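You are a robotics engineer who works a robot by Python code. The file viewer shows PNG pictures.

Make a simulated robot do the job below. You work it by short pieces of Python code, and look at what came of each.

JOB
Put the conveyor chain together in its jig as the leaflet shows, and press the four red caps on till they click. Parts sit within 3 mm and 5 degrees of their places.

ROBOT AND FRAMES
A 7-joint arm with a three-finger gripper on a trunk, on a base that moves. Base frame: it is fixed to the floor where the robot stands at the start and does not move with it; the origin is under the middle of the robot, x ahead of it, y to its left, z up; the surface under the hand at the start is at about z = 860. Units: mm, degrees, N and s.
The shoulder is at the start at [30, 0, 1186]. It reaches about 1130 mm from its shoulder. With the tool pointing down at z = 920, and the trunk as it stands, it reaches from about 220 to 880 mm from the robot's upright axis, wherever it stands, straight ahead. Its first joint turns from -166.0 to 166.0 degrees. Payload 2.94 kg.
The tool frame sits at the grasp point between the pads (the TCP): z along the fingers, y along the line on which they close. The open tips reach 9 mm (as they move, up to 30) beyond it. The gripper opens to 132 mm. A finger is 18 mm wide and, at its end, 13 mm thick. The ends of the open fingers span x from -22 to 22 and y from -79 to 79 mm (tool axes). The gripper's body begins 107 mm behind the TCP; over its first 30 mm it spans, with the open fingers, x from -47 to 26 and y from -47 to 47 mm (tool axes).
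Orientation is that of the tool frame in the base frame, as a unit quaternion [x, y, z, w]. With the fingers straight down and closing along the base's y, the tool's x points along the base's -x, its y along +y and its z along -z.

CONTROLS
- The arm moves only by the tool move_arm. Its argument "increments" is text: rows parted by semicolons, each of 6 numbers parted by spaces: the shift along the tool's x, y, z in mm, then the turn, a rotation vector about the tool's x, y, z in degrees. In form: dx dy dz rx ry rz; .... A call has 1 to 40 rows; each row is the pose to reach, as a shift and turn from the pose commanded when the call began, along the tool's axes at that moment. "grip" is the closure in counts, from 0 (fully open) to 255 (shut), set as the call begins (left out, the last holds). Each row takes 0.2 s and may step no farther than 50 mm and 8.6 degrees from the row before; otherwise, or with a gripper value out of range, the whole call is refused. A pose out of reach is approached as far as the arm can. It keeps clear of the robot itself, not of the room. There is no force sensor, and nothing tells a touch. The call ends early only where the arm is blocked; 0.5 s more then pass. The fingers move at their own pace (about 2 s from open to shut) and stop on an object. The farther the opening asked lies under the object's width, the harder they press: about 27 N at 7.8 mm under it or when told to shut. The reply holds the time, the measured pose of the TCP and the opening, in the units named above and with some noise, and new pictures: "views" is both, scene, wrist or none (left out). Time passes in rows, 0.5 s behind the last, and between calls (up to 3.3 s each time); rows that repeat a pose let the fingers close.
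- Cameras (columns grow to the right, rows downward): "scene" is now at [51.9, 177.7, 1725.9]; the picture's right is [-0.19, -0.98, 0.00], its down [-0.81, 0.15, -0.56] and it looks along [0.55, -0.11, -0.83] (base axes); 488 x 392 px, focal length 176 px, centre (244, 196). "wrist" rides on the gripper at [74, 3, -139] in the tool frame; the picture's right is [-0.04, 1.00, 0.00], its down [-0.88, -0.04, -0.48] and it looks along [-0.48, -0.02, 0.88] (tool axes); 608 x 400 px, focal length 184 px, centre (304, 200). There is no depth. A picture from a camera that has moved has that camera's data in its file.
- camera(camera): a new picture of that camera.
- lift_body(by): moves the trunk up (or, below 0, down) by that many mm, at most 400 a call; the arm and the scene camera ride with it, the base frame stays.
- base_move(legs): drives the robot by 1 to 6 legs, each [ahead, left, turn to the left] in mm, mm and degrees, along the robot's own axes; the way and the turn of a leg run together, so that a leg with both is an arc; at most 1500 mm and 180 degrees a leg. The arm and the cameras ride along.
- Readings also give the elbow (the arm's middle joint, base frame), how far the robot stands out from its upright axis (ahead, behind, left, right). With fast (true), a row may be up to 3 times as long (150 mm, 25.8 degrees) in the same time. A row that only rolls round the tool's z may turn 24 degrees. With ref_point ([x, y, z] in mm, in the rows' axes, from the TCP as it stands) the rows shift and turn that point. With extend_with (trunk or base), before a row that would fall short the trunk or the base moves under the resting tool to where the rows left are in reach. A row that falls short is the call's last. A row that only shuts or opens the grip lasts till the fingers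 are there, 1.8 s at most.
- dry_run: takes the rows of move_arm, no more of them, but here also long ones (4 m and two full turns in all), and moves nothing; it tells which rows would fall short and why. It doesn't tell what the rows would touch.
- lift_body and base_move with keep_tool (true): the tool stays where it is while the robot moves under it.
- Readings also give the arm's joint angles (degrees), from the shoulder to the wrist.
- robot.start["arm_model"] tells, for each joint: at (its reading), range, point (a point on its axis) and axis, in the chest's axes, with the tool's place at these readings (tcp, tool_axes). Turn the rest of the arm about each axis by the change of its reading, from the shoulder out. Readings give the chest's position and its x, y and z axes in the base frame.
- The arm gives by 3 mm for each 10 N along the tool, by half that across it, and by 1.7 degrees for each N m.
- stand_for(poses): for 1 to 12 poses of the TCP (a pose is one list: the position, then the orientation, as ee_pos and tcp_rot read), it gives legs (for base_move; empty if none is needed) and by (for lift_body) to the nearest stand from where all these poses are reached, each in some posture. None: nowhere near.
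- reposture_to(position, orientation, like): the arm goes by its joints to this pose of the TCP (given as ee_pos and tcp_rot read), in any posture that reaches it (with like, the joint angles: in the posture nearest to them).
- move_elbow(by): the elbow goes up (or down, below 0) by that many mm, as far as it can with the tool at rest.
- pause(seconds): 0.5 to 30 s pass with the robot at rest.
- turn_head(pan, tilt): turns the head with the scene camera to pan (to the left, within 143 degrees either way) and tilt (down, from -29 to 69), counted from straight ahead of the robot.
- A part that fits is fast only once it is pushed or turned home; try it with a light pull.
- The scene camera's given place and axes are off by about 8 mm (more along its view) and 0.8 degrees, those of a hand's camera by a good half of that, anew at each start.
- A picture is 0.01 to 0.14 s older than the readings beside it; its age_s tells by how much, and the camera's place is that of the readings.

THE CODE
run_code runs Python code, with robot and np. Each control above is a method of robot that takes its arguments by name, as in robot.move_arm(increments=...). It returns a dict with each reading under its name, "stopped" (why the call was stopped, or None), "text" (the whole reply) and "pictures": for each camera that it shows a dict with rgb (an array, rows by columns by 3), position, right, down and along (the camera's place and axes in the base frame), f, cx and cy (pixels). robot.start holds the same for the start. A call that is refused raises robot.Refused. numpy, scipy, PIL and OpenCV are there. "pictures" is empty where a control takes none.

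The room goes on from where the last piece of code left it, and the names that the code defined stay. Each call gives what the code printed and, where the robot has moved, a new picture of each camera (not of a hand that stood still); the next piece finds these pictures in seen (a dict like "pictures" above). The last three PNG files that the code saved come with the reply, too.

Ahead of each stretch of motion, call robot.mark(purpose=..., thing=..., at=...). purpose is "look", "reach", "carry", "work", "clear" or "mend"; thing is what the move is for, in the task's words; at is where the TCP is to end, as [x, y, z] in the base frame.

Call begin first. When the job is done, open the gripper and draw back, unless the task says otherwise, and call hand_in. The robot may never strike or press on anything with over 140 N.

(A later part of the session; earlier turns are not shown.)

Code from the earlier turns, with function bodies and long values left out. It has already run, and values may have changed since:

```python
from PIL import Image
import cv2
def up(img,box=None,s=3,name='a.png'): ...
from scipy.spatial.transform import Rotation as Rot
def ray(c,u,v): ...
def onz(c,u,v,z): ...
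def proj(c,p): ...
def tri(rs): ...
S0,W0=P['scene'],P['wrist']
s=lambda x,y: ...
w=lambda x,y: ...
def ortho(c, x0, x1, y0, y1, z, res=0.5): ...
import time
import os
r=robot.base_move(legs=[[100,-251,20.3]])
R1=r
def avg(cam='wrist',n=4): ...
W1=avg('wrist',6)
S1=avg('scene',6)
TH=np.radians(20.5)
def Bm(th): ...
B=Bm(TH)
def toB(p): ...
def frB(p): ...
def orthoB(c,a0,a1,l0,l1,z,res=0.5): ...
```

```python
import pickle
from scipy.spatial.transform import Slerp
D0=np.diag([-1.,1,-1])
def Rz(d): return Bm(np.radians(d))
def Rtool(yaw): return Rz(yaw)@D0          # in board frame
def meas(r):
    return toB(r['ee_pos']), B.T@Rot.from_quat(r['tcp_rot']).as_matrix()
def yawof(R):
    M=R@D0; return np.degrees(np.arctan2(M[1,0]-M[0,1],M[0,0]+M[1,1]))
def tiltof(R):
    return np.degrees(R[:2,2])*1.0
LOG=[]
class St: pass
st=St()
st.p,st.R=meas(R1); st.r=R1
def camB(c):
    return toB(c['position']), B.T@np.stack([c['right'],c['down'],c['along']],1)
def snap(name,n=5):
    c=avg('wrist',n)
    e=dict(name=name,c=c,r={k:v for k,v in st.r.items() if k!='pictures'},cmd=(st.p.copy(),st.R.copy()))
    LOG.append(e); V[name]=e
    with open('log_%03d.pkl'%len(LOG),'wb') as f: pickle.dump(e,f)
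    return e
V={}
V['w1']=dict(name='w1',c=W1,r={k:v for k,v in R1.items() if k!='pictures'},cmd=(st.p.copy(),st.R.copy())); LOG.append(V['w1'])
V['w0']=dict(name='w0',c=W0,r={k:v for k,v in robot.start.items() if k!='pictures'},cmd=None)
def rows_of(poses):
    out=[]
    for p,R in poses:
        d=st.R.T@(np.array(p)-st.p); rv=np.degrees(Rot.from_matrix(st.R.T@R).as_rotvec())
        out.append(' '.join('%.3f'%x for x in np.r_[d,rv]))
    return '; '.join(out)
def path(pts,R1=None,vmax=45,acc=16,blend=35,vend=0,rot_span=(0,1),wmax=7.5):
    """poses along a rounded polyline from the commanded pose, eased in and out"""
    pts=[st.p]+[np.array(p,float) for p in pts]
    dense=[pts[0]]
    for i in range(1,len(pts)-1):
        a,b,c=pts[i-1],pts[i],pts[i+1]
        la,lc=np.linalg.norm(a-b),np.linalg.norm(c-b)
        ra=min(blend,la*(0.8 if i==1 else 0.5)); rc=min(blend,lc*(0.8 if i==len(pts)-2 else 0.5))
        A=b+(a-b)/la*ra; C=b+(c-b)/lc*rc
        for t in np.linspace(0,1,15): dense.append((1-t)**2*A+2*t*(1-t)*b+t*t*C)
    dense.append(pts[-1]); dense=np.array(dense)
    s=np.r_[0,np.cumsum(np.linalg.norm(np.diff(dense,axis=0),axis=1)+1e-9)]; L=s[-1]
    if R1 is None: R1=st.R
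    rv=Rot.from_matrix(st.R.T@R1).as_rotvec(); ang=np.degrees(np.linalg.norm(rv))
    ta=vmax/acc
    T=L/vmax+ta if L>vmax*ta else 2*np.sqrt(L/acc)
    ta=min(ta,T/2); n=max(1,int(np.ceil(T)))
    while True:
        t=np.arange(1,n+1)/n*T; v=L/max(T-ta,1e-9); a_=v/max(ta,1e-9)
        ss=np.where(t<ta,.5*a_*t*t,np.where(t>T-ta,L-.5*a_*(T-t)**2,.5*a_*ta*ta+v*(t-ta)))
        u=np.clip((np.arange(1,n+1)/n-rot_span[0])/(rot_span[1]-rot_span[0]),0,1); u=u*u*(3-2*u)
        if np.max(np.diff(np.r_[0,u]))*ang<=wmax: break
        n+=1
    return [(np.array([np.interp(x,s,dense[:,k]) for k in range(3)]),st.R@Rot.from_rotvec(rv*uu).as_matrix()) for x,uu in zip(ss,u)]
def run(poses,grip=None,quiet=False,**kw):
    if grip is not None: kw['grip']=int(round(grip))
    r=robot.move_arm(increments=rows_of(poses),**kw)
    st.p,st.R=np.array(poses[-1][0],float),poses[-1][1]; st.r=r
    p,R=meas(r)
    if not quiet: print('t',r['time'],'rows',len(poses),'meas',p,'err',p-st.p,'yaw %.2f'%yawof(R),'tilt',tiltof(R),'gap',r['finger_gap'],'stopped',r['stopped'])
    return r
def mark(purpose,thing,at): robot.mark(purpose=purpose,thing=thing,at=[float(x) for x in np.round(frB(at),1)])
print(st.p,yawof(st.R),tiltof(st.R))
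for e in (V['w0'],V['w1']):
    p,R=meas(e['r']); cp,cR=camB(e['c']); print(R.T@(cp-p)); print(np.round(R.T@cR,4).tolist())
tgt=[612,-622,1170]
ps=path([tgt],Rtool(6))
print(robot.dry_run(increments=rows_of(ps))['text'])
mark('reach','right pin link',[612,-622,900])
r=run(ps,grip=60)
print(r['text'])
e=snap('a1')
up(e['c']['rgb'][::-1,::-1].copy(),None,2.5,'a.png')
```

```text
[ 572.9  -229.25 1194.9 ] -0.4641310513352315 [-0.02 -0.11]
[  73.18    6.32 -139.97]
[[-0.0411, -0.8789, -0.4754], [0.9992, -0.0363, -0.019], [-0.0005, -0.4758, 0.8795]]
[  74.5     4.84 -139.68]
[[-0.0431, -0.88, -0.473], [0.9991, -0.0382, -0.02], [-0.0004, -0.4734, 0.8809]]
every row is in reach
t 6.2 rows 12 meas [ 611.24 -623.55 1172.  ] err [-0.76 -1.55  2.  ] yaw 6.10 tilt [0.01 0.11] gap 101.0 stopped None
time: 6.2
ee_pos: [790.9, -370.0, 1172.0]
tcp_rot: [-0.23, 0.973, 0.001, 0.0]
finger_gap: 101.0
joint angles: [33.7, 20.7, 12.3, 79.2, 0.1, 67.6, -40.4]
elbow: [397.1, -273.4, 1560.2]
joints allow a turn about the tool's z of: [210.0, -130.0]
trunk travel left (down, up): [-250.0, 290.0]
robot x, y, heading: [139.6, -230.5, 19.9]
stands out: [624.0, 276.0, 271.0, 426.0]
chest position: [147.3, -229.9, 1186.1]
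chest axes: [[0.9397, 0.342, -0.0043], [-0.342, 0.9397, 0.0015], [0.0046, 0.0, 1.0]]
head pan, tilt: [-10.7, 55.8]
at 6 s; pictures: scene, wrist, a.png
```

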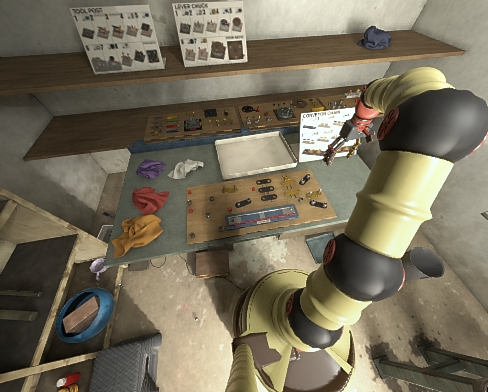

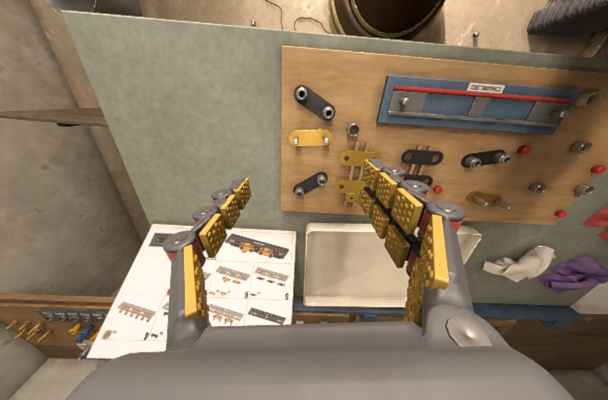

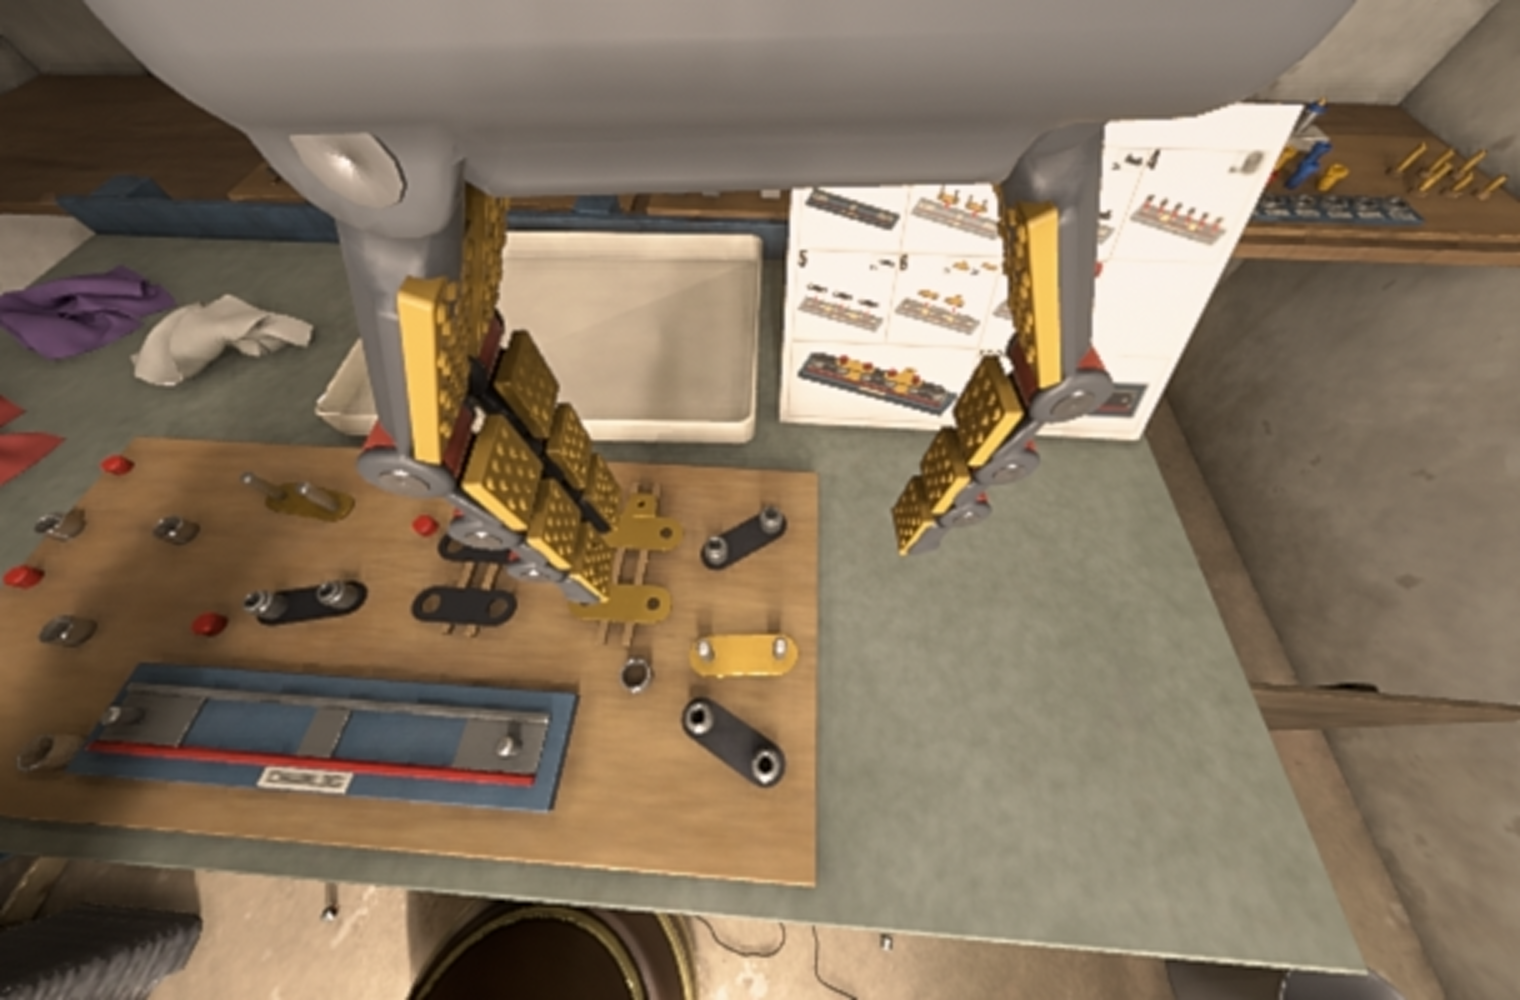

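```python
e=V['a1']
p,R=meas(e['r']); cp,cR=camB(e['c']); print(R.T@(cp-p)); print(np.round(R.T@cR,4).tolist())
im=e['c']['rgb']
up(im[220:365,85:305][::-1,::-1].copy(),None,7,'a.png')
up(im[65:215,275:455][::-1,::-1].copy(),None,8,'b.png')
S2=avg('scene',6)
up(S2,(290,100,380,175),12,'c.png')
```

```text
[  72.61    3.89 -137.43]
[[-0.0429, -0.8787, -0.4756], [0.999, -0.0369, -0.0221], [0.0019, -0.4761, 0.8795]]
at 6 s; pictures: a.png, b.png, c.png
```

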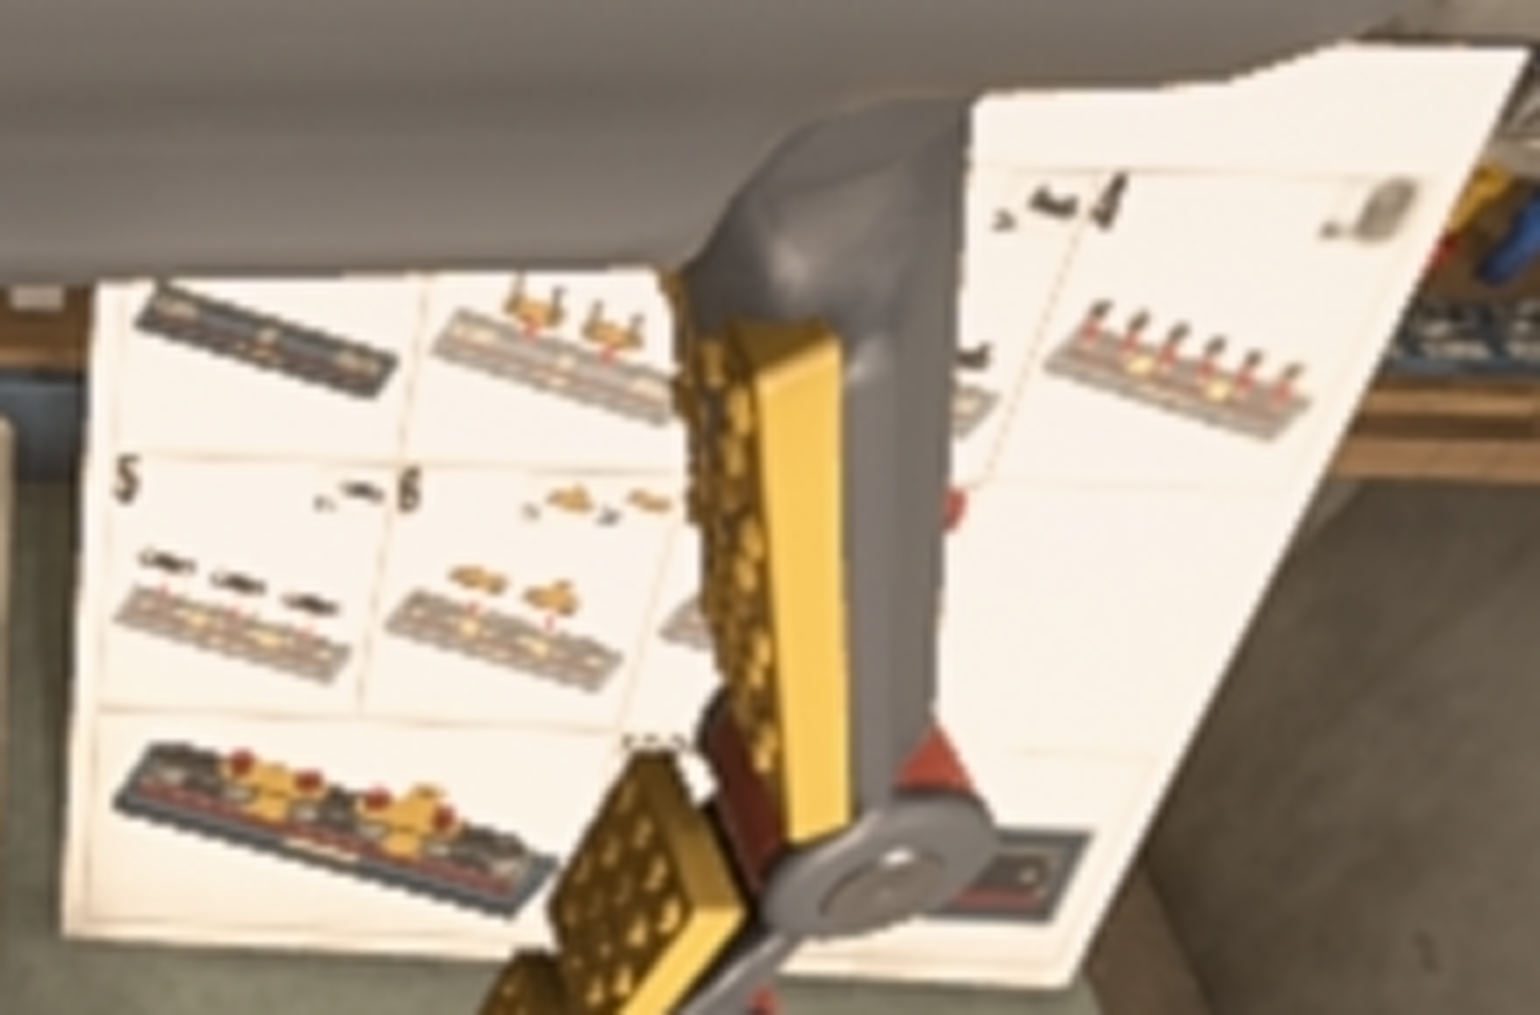

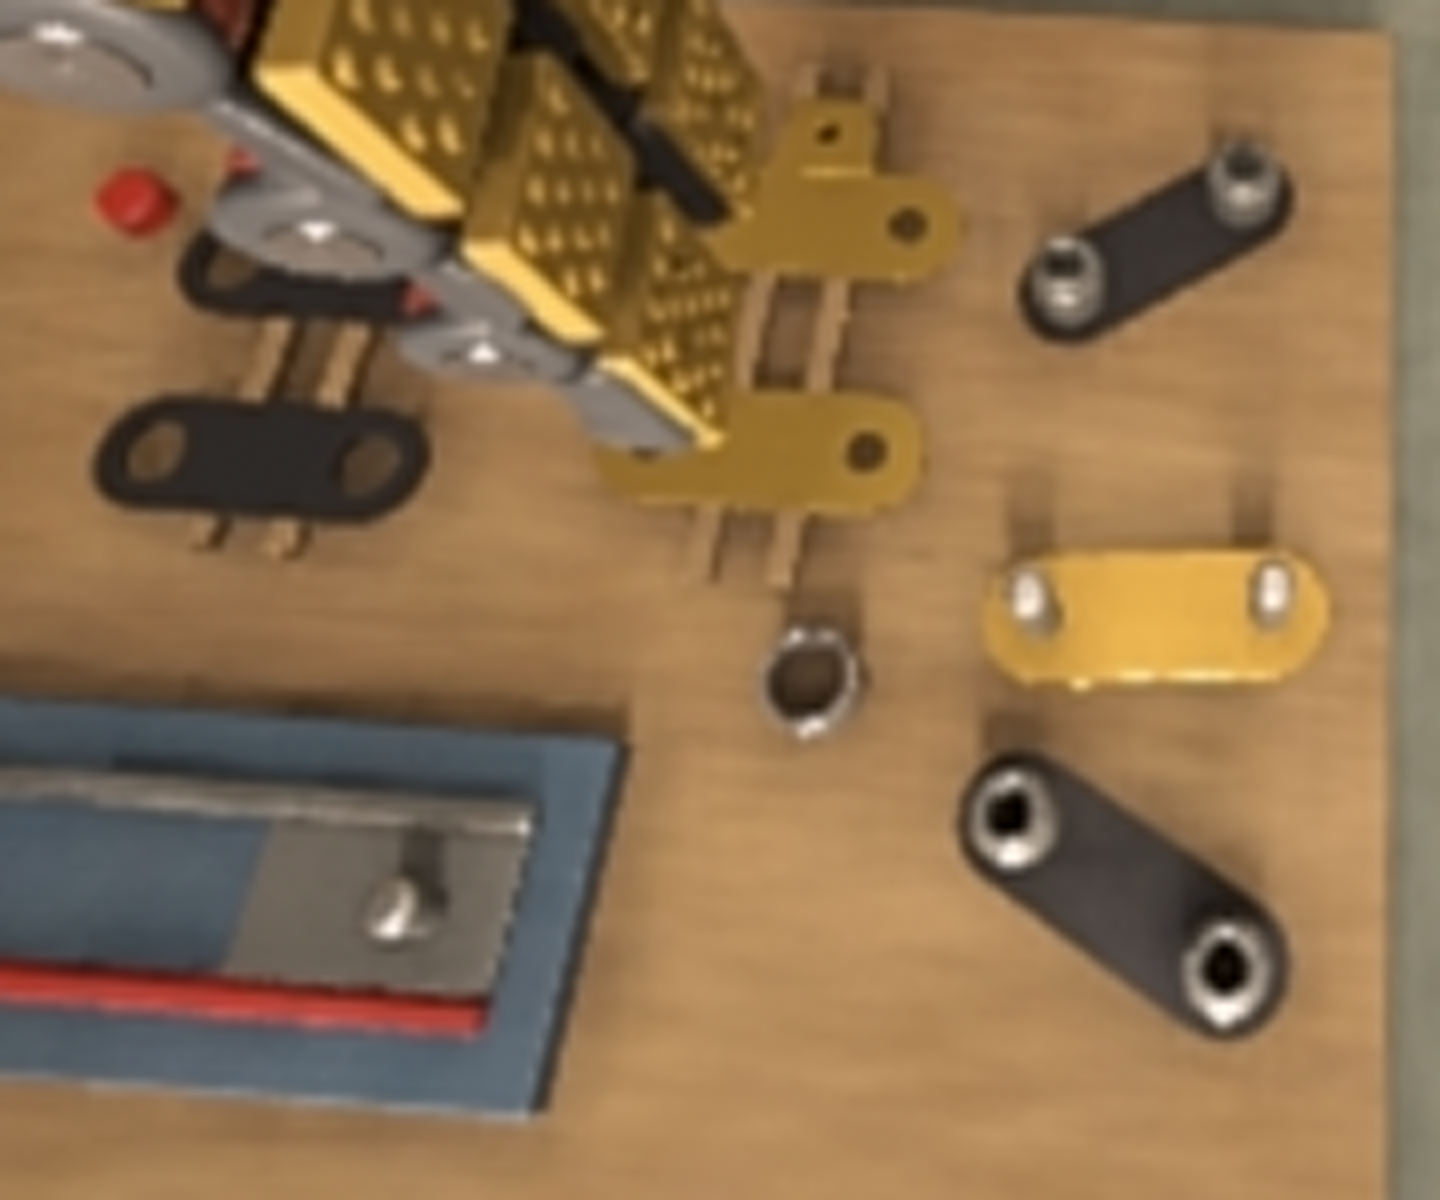

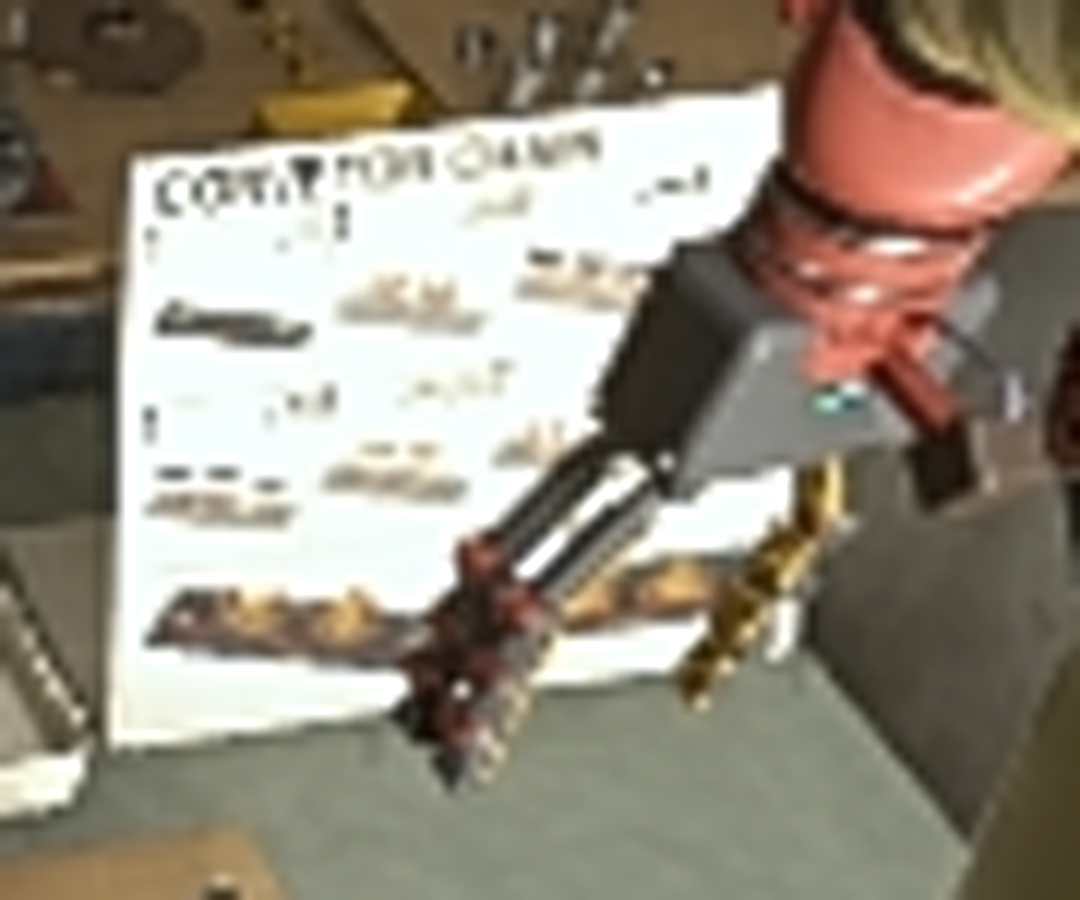

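```python
A1=V['a1']['c']
def rayB(c,u,v):
    o,d=ray(c,u,v); return toB(o),toB(d)
fa=lambda x,y:(455-(x+.5)/8,215-(y+.5)/8)
def fw(x,y): # from the ortho picture of W1
    return proj(W1,frB([850-0.6*y,180-0.6*x,860]))
for n,a,b in [('pinL top',(1026,598),(1343,381)),('pinR top',(1273,590),(1463,372)),('board fr',(1393,35),(1450,52)),('jig nr',(530,1115),(1105,614)),('jig fr',(620,740),(1105,465)),('jigpin',(392,912),(1058,538)),('bush1',(1008,817),(1318,484)),('bush2',(1225,967),(1421,539)),('roller',(808,681),(1197,432)),('yel hole',(866,451),(1196,321)),('dark hole',(370,462),(938,343))]:
    p,er=tri([rayB(A1,*fa(*a)),rayB(W1,*fw(*b))]); print(n,p,np.round(er[0],2))
Image.fromarray(orthoB(A1,420,850,-720,180,860,0.6)).save('a.png')
```

```text
pinL top [ 606.79 -576.47  918.23] 0.45
pinR top [ 612.22 -639.91  918.04] 1.07
board fr [ 809.16 -674.76  875.97] 0.93
jig nr [ 484.35 -468.33  886.29] 1.82
jig fr [ 568.31 -468.7   886.03] 1.28
jigpin [ 525.53 -431.58  907.37] 1.2
bush1 [ 555.58 -576.42  902.04] 1.39
bush2 [ 525.99 -632.69  901.93] 1.88
roller [ 585.76 -517.32  891.46] 1.06
yel hole [ 650.01 -520.59  885.87] 1.21
dark hole [ 638.43 -375.18  882.69] 1.15
at 6 s; pictures: a.png
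```

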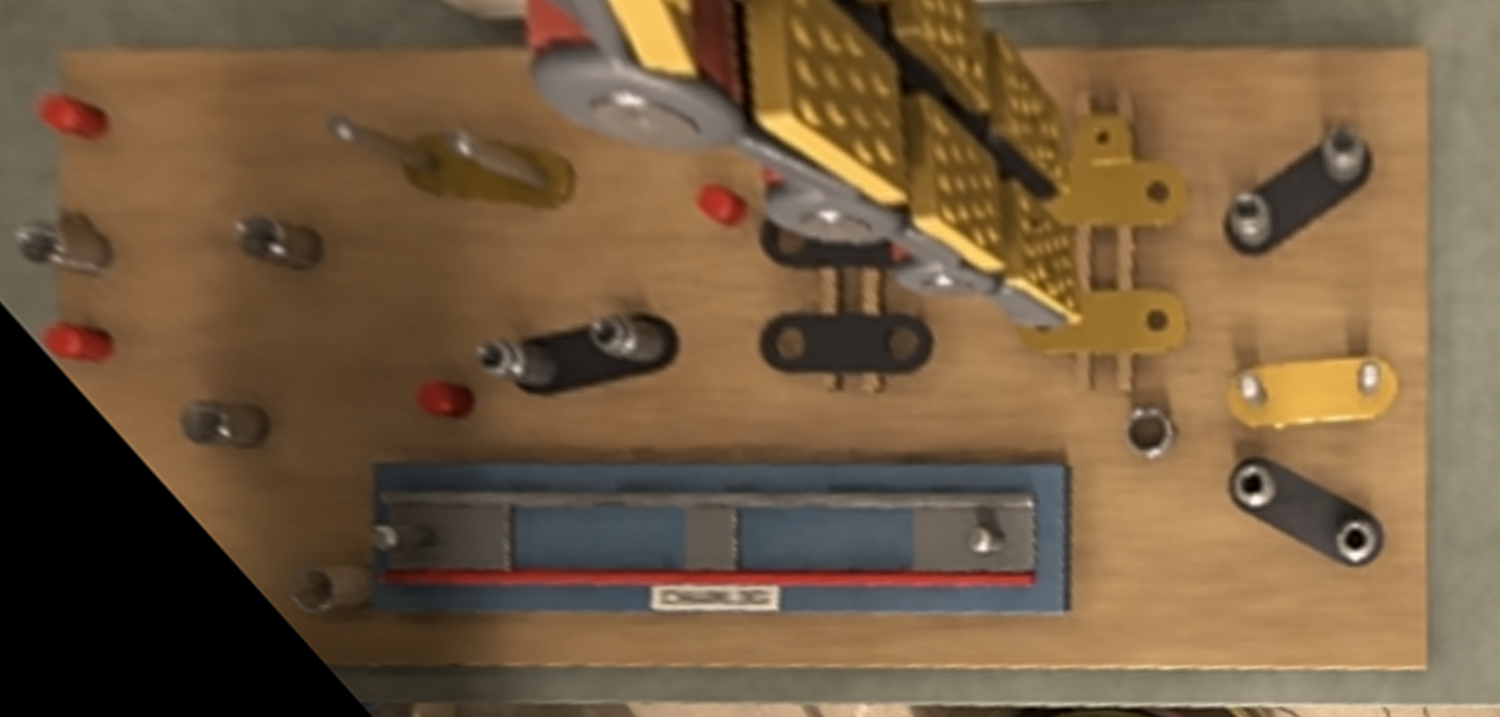

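```python
mark('reach','right pin link',[609.5,-608.2,915])
r=run(path([[609.5,-608.2,965]],Rtool(5)),grip=82)
e=snap('a2')
up(e['c']['rgb'][::-1,::-1].copy(),None,2.5,'a.png')
up(e['c']['rgb'][90:280,190:420][::-1,::-1].copy(),None,6,'b.png')
for e in LOG:
    cp,cR=camB(e['c']); p,R=e['cmd']; print(e['name'],R.T@(cp-p),np.degrees(Rot.from_matrix(R.T@cR).as_rotvec()))
```

```text
t 8.2 rows 8 meas [ 609.27 -608.83  966.4 ] err [-0.23 -0.63  1.4 ] yaw 5.04 tilt [0.16 0.33] gap 89.7 stopped None
w1 [  74.5     4.84 -139.68] [-21.81 -22.74  90.42]
a1 [  73.6     2.04 -139.4 ] [-21.97 -22.88  90.28]
a2 [  74.27    2.   -140.4 ] [-22.24 -22.76  90.45]
at 8 s; pictures: scene, wrist, a.png, b.png
```

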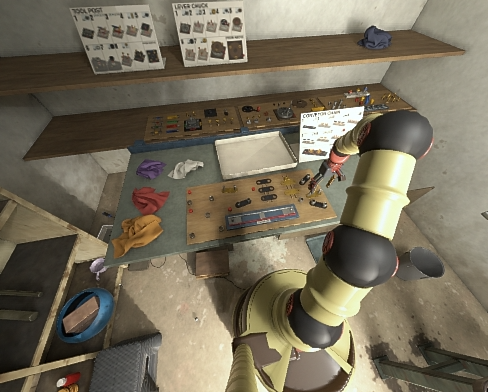

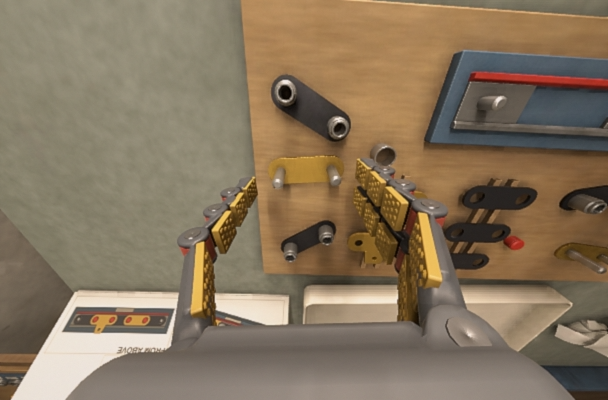

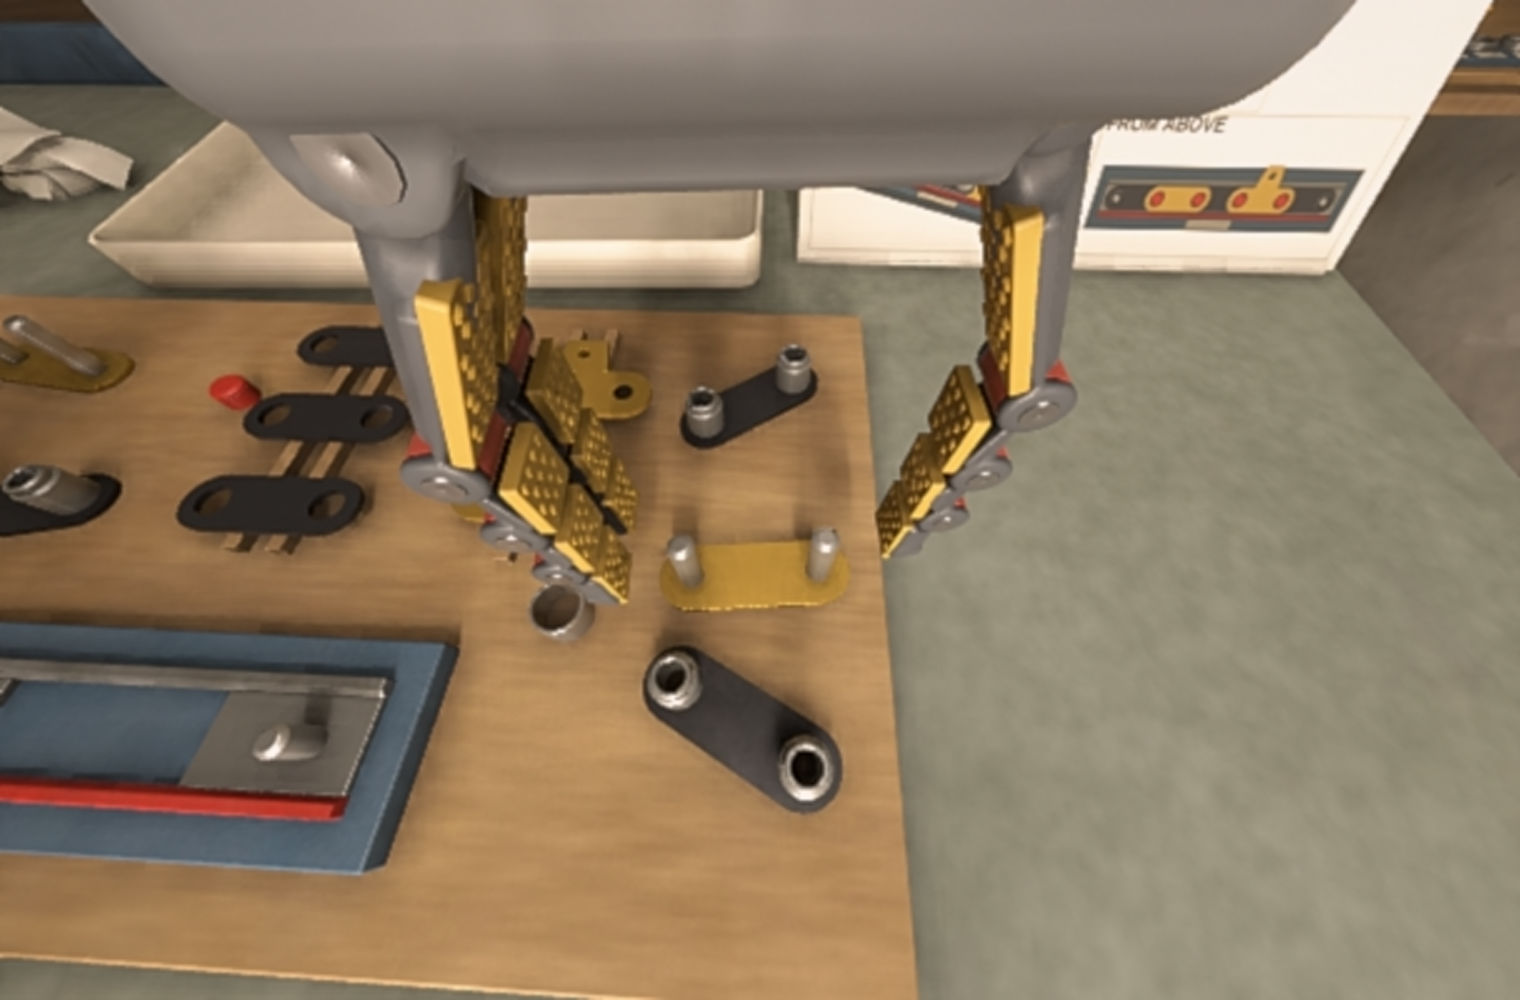

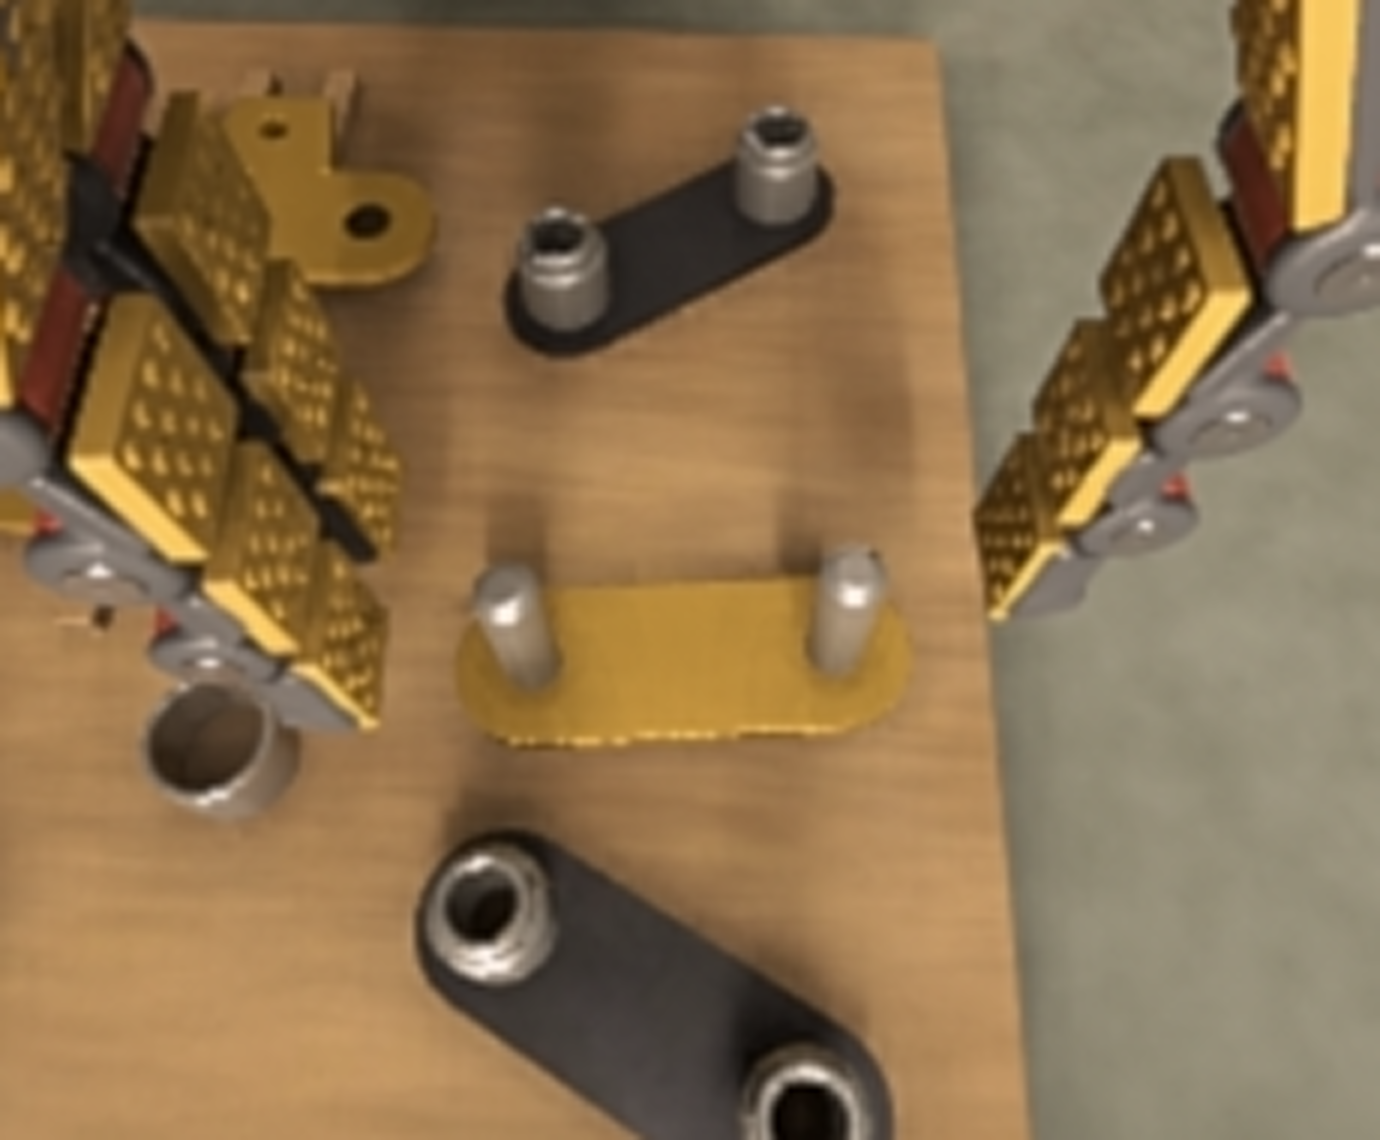

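```python
from scipy.optimize import least_squares
from scipy import ndimage as ndi
F=183.5
CAL=dict(rv=np.zeros(3),t=np.zeros(3),f=F)
def cam(e,cal=None,dv=None):
    cal=cal or CAL
    p,R=camB(e['c']); U,_,Vt=np.linalg.svd(R); R=U@Vt
    p=p+R@cal['t']; R=R@Rot.from_rotvec(np.radians(cal['rv'])).as_matrix()
    if dv is None: dv=e.get('dv')
    if dv is not None:
        p=p+dv[:3]; R=Rot.from_rotvec(np.radians(dv[3:])).as_matrix()@R
    return p,R,cal['f']
def pj(K,X):
    q=(np.asarray(X,float)-K[0])@K[1]
    return np.stack([304+K[2]*q[...,0]/q[...,2],200+K[2]*q[...,1]/q[...,2]],-1)
def bk(K,uv):
    uv=np.asarray(uv,float)
    d=np.stack([(uv[...,0]-304)/K[2],(uv[...,1]-200)/K[2],np.ones(uv.shape[:-1])],-1)@K[1].T
    return d/np.linalg.norm(d,axis=-1,keepdims=True)
def atz(K,uv,z):
    d=bk(K,uv); return K[0]+d*((z-K[0][2])/d[...,2])[...,None]
def orth(e,a0,a1,l0,l1,z,res,img=None,K=None):
    K=K or cam(e)
    X,Y=np.meshgrid(np.arange(a1,a0,-res),np.arange(l1,l0,-res),indexing='ij')
    uv=pj(K,np.stack([X,Y,np.full_like(X,z)],-1))
    return cv2.remap(e['c']['rgb'] if img is None else img,(uv[...,0]-.5).astype('f4'),(uv[...,1]-.5).astype('f4'),cv2.INTER_CUBIC)
ims=[orth(V[n],420,850,-800,-250,870,0.8) for n in('w1','a1','a2')]
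def hp(im):
    g=np.log(im.astype('f4').mean(2)+5); g=cv2.GaussianBlur(g,(0,0),1.2)-cv2.GaussianBlur(g,(0,0),10)
    return np.clip(128+g*1500,0,255).astype('u1')
Image.fromarray(np.hstack([ims[1],ims[2]])).save('a.png')
Image.fromarray(np.hstack([hp(ims[1]),hp(ims[2])])).save('b.png')
```

```text
at 8 s; pictures: a.png, b.png
```

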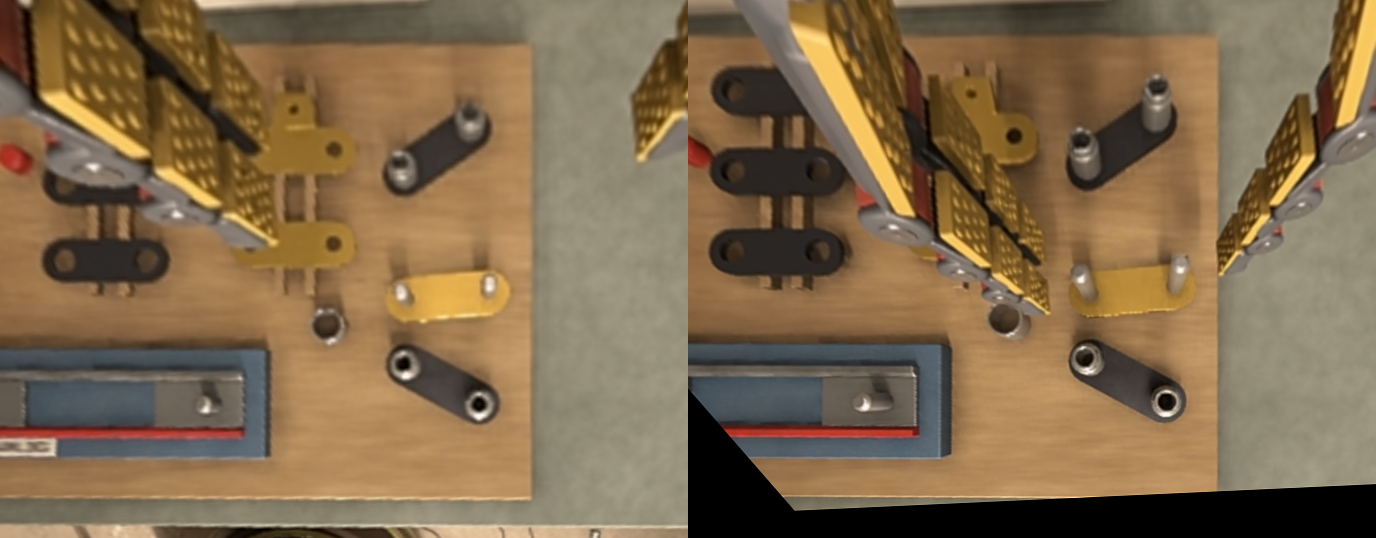

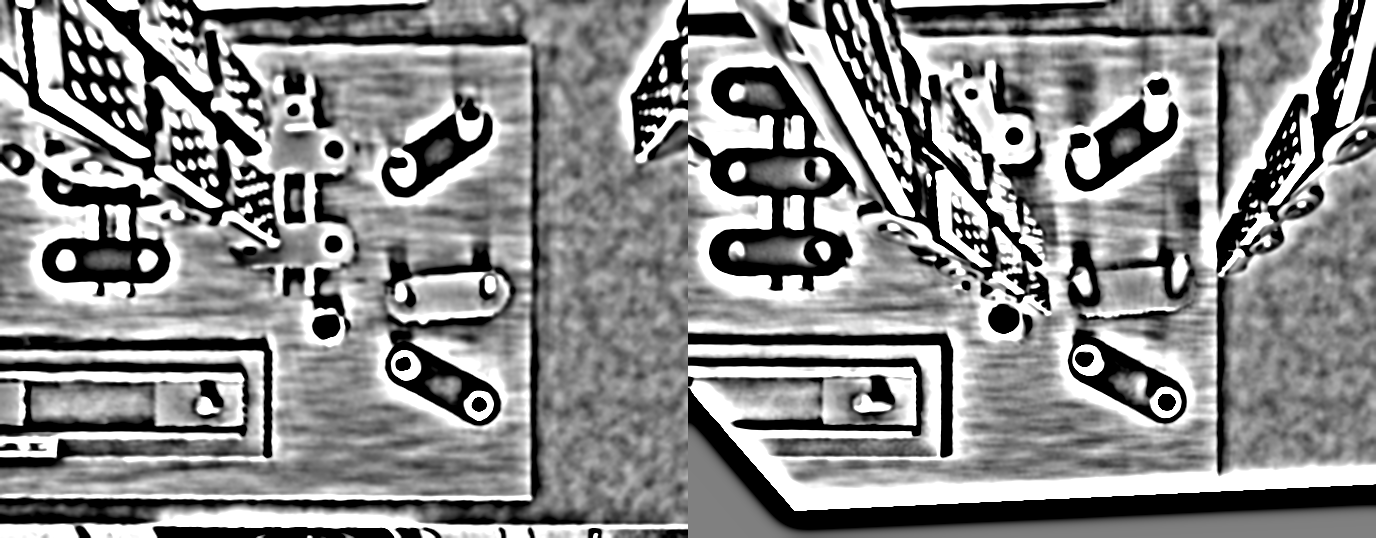

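```python
def surfmask(im,kind):
    hsv=cv2.cvtColor(cv2.GaussianBlur(im,(0,0),0.7),cv2.COLOR_RGB2HSV_FULL).astype('f4'); h=hsv[...,0]*360/255; s=hsv[...,1]/255; v=hsv[...,2]
    if kind=='b': m=(h>24)&(h<37)&(s>0.36)&(s<0.60)&(v>95)
    else: m=(h>42)&(h<130)&(s>0.05)&(s<0.25)&(v>90)&(v<185)
    return m
def match(e1,e2,kind,z,box,res=1.0,half=22,step=30,srch=9):
    K1,K2=cam(e1),cam(e2); out=[]
    G=[];Ms=[]
    X,Y=np.meshgrid(np.arange(box[1],box[0],-res),np.arange(box[3],box[2],-res),indexing='ij')
    Pw=np.stack([X,Y,np.full_like(X,z)],-1)
    for e,K in((e1,K1),(e2,K2)):
        im=e['c']['rgb']; m=cv2.erode(surfmask(im,kind).astype('u1'),np.ones((5,5),'u1')); m[300:]=0
        m[:3]=0;m[:,:3]=0;m[:,-3:]=0
        mo=orth(e,*box,z,res,img=m.astype('f4'))>0.9
        g=np.log(orth(e,*box,z,res,img=im.astype('f4').mean(2))+5)
        mf=mo.astype('f4'); bl=lambda s:cv2.GaussianBlur(g*mf,(0,0),s)/(cv2.GaussianBlur(mf,(0,0),s)+1e-6)
        G.append((bl(1.5)-bl(6))*mf); Ms.append(mo)
    H,W=G[0].shape; q=half+srch
    for i in range(q,H-q,step):
        for j in range(q,W-q,step):
            if Ms[0][i-half:i+half+1,j-half:j+half+1].mean()<0.9 or Ms[1][i-half:i+half+1,j-half:j+half+1].mean()<0.9: continue
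            cc=cv2.matchTemplate(G[1][i-q:i+q+1,j-q:j+q+1],G[0][i-half:i+half+1,j-half:j+half+1],cv2.TM_CCOEFF_NORMED)
            y,x=np.unravel_index(cc.argmax(),cc.shape)
            if cc.max()<0.6 or min(x,y)<1 or max(x,y)>2*srch-1: continue
            g=np.array([cc[y+1,x]-cc[y-1,x],cc[y,x+1]-cc[y,x-1]])/2
            Hs=np.array([[cc[y+1,x]+cc[y-1,x]-2*cc[y,x],(cc[y+1,x+1]+cc[y-1,x-1]-cc[y+1,x-1]-cc[y-1,x+1])/4],[0,cc[y,x+1]+cc[y,x-1]-2*cc[y,x]]]);Hs[1,0]=Hs[0,1]
            w_,U=np.linalg.eigh(-Hs)
            if w_.min()<=0: continue
            d=np.array([y-srch,x-srch])-np.linalg.solve(Hs,g)
            p1=Pw[i,j]; p2=p1-np.r_[d*res,0]
            Wt=(U*np.sqrt(w_/(1.02-cc.max())*20))@U.T
            out.append((e1['name'],e2['name'],kind,pj(K1,p1),pj(K2,p2),Wt,cc.max()))
    return out
ZS=dict(b=868.,t=861.)
def allmatch(pairs):
    M=[]
    for a,b in pairs:
        m1=match(V[a],V[b],'b',ZS['b'],(450,825,-690,140)); m2=match(V[a],V[b],'t',ZS['t'],(420,900,-1090,400),step=36)
        print(a,b,len(m1),len(m2),end='; '); M+=m1+m2
    return M
def bundle(M,names,sp=0.5,sr=0.08,fit_f=False,verbose=True):
    grp={}
    for m in M: grp.setdefault(m[:3],[]).append(m)
    grp={k:(np.array([m[3] for m in v]),np.array([m[4] for m in v]),np.array([m[5] for m in v])) for k,v in grp.items()}
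    def un(x): return dict(rv=x[:3],t=x[3:6],f=x[8]),dict(b=x[6],t=x[7]),{n:x[9+6*i:15+6*i] for i,n in enumerate(names)}
    def res(x):
        cal,zs,dv=un(x); out=[]
        Ks={n:cam(V[n],cal,dv[n]) for n in names}
        for (a,b,k),(u1,u2,Wt) in grp.items():
            d=(atz(Ks[a],u1,zs[k])-atz(Ks[b],u2,zs[k]))[:,:2]
            r_=np.einsum('nij,nj->ni',Wt,d).ravel(); out.append(r_/np.sqrt(np.sqrt(1+(r_/1.5)**2)))
        out+=[x[:3]/0.6,(x[3:6]-CAL['t'])/0.05,[(x[8]-F)/(2 if fit_f else 0.03)]]
        for n in names: out+=[dv[n][:3]/sp,dv[n][3:]/sr]
        return np.concatenate(out)
    x0=np.r_[CAL['rv'],CAL['t'],ZS['b'],ZS['t'],CAL['f'],np.zeros(6*len(names))]
    s=least_squares(res,x0); cal,zs,dv=un(s.x)
    sd=np.sqrt(np.diag(np.linalg.inv(s.jac.T@s.jac)))
    if verbose:
        print('\nrv',cal['rv'],sd[:3],'f %.2f'%cal['f'],'z',s.x[6:8],sd[6:8],'rms %.2f'%np.sqrt(np.mean(s.fun**2)))
        for n in names: print(n,dv[n])
    return cal,zs,dv
names=['w1','a1','a2']
for it in range(2):
    M=allmatch([('w1','a1'),('a1','a2'),('w1','a2')])
    cal,zs,dv=bundle(M,names); CAL.update(cal); ZS.update(zs)
bundle(M,names,0.02,0.003);bundle(M,names,0.02,0.003,fit_f=True);
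```

```text
code11:16: RuntimeWarning: invalid value encountered in log
  g=np.log(orth(e,*box,z,res,img=im.astype('f4').mean(2))+5)
w1 a1 14 56; a1 a2 6 44; w1 a2 2 45; 
rv [-0.4   0.46 -0.22] [0.07 0.07 0.1 ] f 183.50 z [876.62 864.89] [0.63 0.65] rms 0.61
w1 [ 0.11 -0.47  0.12 -0.02 -0.03 -0.05]
a1 [ 0.18  0.84  0.7   0.05 -0.03  0.  ]
a2 [-0.28 -0.38 -0.82 -0.02  0.05  0.06]
w1 a1 18 51; a1 a2 10 40; w1 a2 11 43; 
rv [-0.37  0.42 -0.24] [0.07 0.07 0.09] f 183.50 z [876.74 864.96] [0.61 0.65] rms 0.63
w1 [ 0.11 -0.45 -0.03 -0.02 -0.03 -0.05]
a1 [ 0.2   0.96  0.84  0.04 -0.03  0.01]
a2 [-0.31 -0.51 -0.81 -0.02  0.05  0.05]

rv [-0.69  0.35 -0.15] [0.01 0.01 0.01] f 183.46 z [877.12 865.59] [0.25 0.13] rms 1.59
w1 [ 0.   -0.03  0.03 -0.01 -0.   -0.01]
a1 [ 0.02  0.06  0.03  0.01 -0.01  0.01]
a2 [-0.02 -0.03 -0.05  0.    0.01 -0.  ]

rv [-0.83  0.53 -0.08] [0.02 0.02 0.01] f 181.92 z [879.92 866.86] [0.35 0.16] rms 1.52
w1 [ 0.   -0.02  0.02 -0.01  0.   -0.  ]
a1 [ 0.03  0.05  0.02  0.01 -0.01  0.  ]
a2 [-0.03 -0.03 -0.04  0.    0.01 -0.  ]
at 8 s; pictures: none, as the robot has not moved
```

```python
def bundle2(M,names,sp,sr,sk=0.05,sf=2,sc=2):
    grp={}
    for m in M: grp.setdefault(m[:3],[]).append(m)
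    grp={k:(np.array([m[3] for m in v]),np.array([m[4] for m in v]),np.array([m[5] for m in v])) for k,v in grp.items()}
    def res(x):
        cal=dict(rv=x[:3],t=np.zeros(3),f=x[8]); zs=dict(b=x[6],t=x[7]); dv={n:x[9+6*i:15+6*i] for i,n in enumerate(names)}
        def ud(u):
            q=(u-[304+x[4],200+x[5]]); r2=(q**2).sum(1,keepdims=True)/F**2
            return q*(1+x[3]*r2)+[304,200]
        Ks={n:cam(V[n],cal,dv[n]) for n in names}; out=[]
        for (a,b,k),(u1,u2,Wt) in grp.items():
            d=(atz(Ks[a],ud(u1),zs[k])-atz(Ks[b],ud(u2),zs[k]))[:,:2]
            r_=np.einsum('nij,nj->ni',Wt,d).ravel(); out.append(r_/np.sqrt(np.sqrt(1+(r_/1.5)**2)))
        out+=[x[:3]/0.6,[x[3]/sk,x[4]/sc,x[5]/sc,(x[8]-F)/sf]]
        for n in names: out+=[dv[n][:3]/sp,dv[n][3:]/sr]
        return np.concatenate(out)
    x0=np.r_[CAL['rv'],0,0,0,ZS['b'],ZS['t'],F,np.zeros(6*len(names))]
    s=least_squares(res,x0,x_scale='jac'); sd=np.sqrt(np.diag(np.linalg.inv(s.jac.T@s.jac)))
    print('rv',s.x[:3],'k1 %.4f %.4f'%(s.x[3],sd[3]),'c',s.x[4:6],sd[4:6],'f %.2f %.2f'%(s.x[8],sd[8]),'z',s.x[6:8],'cost %.1f'%(2*s.cost),len(s.fun)); print(s.x[9:].reshape(-1,6))
bundle2(M,names,0.02,0.003)
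bundle2(M,names,0.5,0.08)
bundle2(M,names,1.0,0.15,1e-5,0.03,0.01)
bundle2(M,names,1.0,0.15)
print(V['a2']['c'].keys(), V['a2']['c']['age_s'])
```

```text
rv [-0.04  0.4   0.01] k1 0.0004 0.0002 c [-1.29 -3.09] [0.11 0.11] f 182.28 0.11 z [880.08 867.42] cost 346.0 371
[[ 0.   -0.   -0.01  0.   -0.   -0.01]
 [ 0.    0.01  0.01  0.   -0.    0.  ]
 [-0.   -0.   -0.   -0.    0.    0.01]]
rv [-0.1   0.35 -0.14] k1 0.0001 0.0004 c [-0.8  -2.25] [0.76 0.93] f 183.19 0.64 z [878.37 866.61] cost 139.9 371
[[ 0.05 -0.12 -0.45 -0.02 -0.03 -0.07]
 [-0.    0.44  0.65  0.03 -0.    0.02]
 [-0.05 -0.32 -0.2  -0.01  0.03  0.06]]
rv [-0.35  0.38 -0.21] k1 0.0000 0.0000 c [-0. -0.] [0.01 0.01] f 183.50 0.03 z [876.87 865.13] cost 135.9 371
[[ 0.25 -0.58 -0.18 -0.01 -0.05 -0.04]
 [ 0.27  1.13  0.92  0.04 -0.01  0.01]
 [-0.52 -0.54 -0.75 -0.01  0.04  0.06]]
rv [-0.19  0.32 -0.13] k1 0.0002 0.0004 c [-0.51 -1.5 ] [1.23 1.36] f 183.44 1.03 z [877.81 866.08] cost 134.5 371
[[ 0.18 -0.39 -0.45 -0.01 -0.05 -0.05]
 [ 0.05  0.81  0.84  0.03  0.01  0.01]
 [-0.23 -0.43 -0.38 -0.01  0.03  0.06]]
dict_keys(['position', 'right', 'down', 'along', 'f', 'cx', 'cy', 'age_s', 'rgb']) 0.041
at 8 s; pictures: none, as the robot has not moved
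```

```python
from PIL import ImageDraw
def zoom(e,box,s,pts=None,lines=None,grid=10,gam=1.0):
    im=(e['c']['rgb'] if isinstance(e,dict) else e)[box[1]:box[3],box[0]:box[2]]
    if gam!=1: im=(255*(im/255.)**gam).astype('u1')
    I=Image.fromarray(cv2.resize(im,None,fx=s,fy=s,interpolation=cv2.INTER_CUBIC)); d=ImageDraw.Draw(I)
    T=lambda p:((p[0]-box[0])*s,(p[1]-box[1])*s)
    if grid:
        for u in range((box[0]//grid+1)*grid,box[2],grid): x=(u-box[0])*s; d.line([x,0,x,8],fill='white'); d.text((x+2,8),str(u),fill='white')
        for v in range((box[1]//grid+1)*grid,box[3],grid): y=(v-box[1])*s; d.line([0,y,8,y],fill='white'); d.text((10,y-4),str(v),fill='white')
    for L,col in (lines or []): d.line([T(p) for p in L],fill=col)
    for L,col in (pts or []):
        for p in np.reshape(L,(-1,2)):
            x,y=T(p); d.ellipse([x-1.3,y-1.3,x+1.3,y+1.3],fill=col)
    return I
def hcat(Is):
    O=Image.new('RGB',(sum(i.width for i in Is),max(i.height for i in Is))); x=0
    for i in Is: O.paste(i,(x,0)); x+=i.width
    return O
def vcat(Is):
    O=Image.new('RGB',(max(i.width for i in Is),sum(i.height for i in Is))); x=0
    for i in Is: O.paste(i,(0,x)); x+=i.height
    return O
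hcat([zoom(V['a2'],(200,170,265,260),10),zoom(V['a2'],(345,150,425,275),10)]).save('a.png')
hcat([zoom(V['w1'],(140,175,240,290),7),zoom(V['w1'],(375,155,485,295),7)]).save('b.png')
```

```text
at 8 s; pictures: a.png, b.png
```

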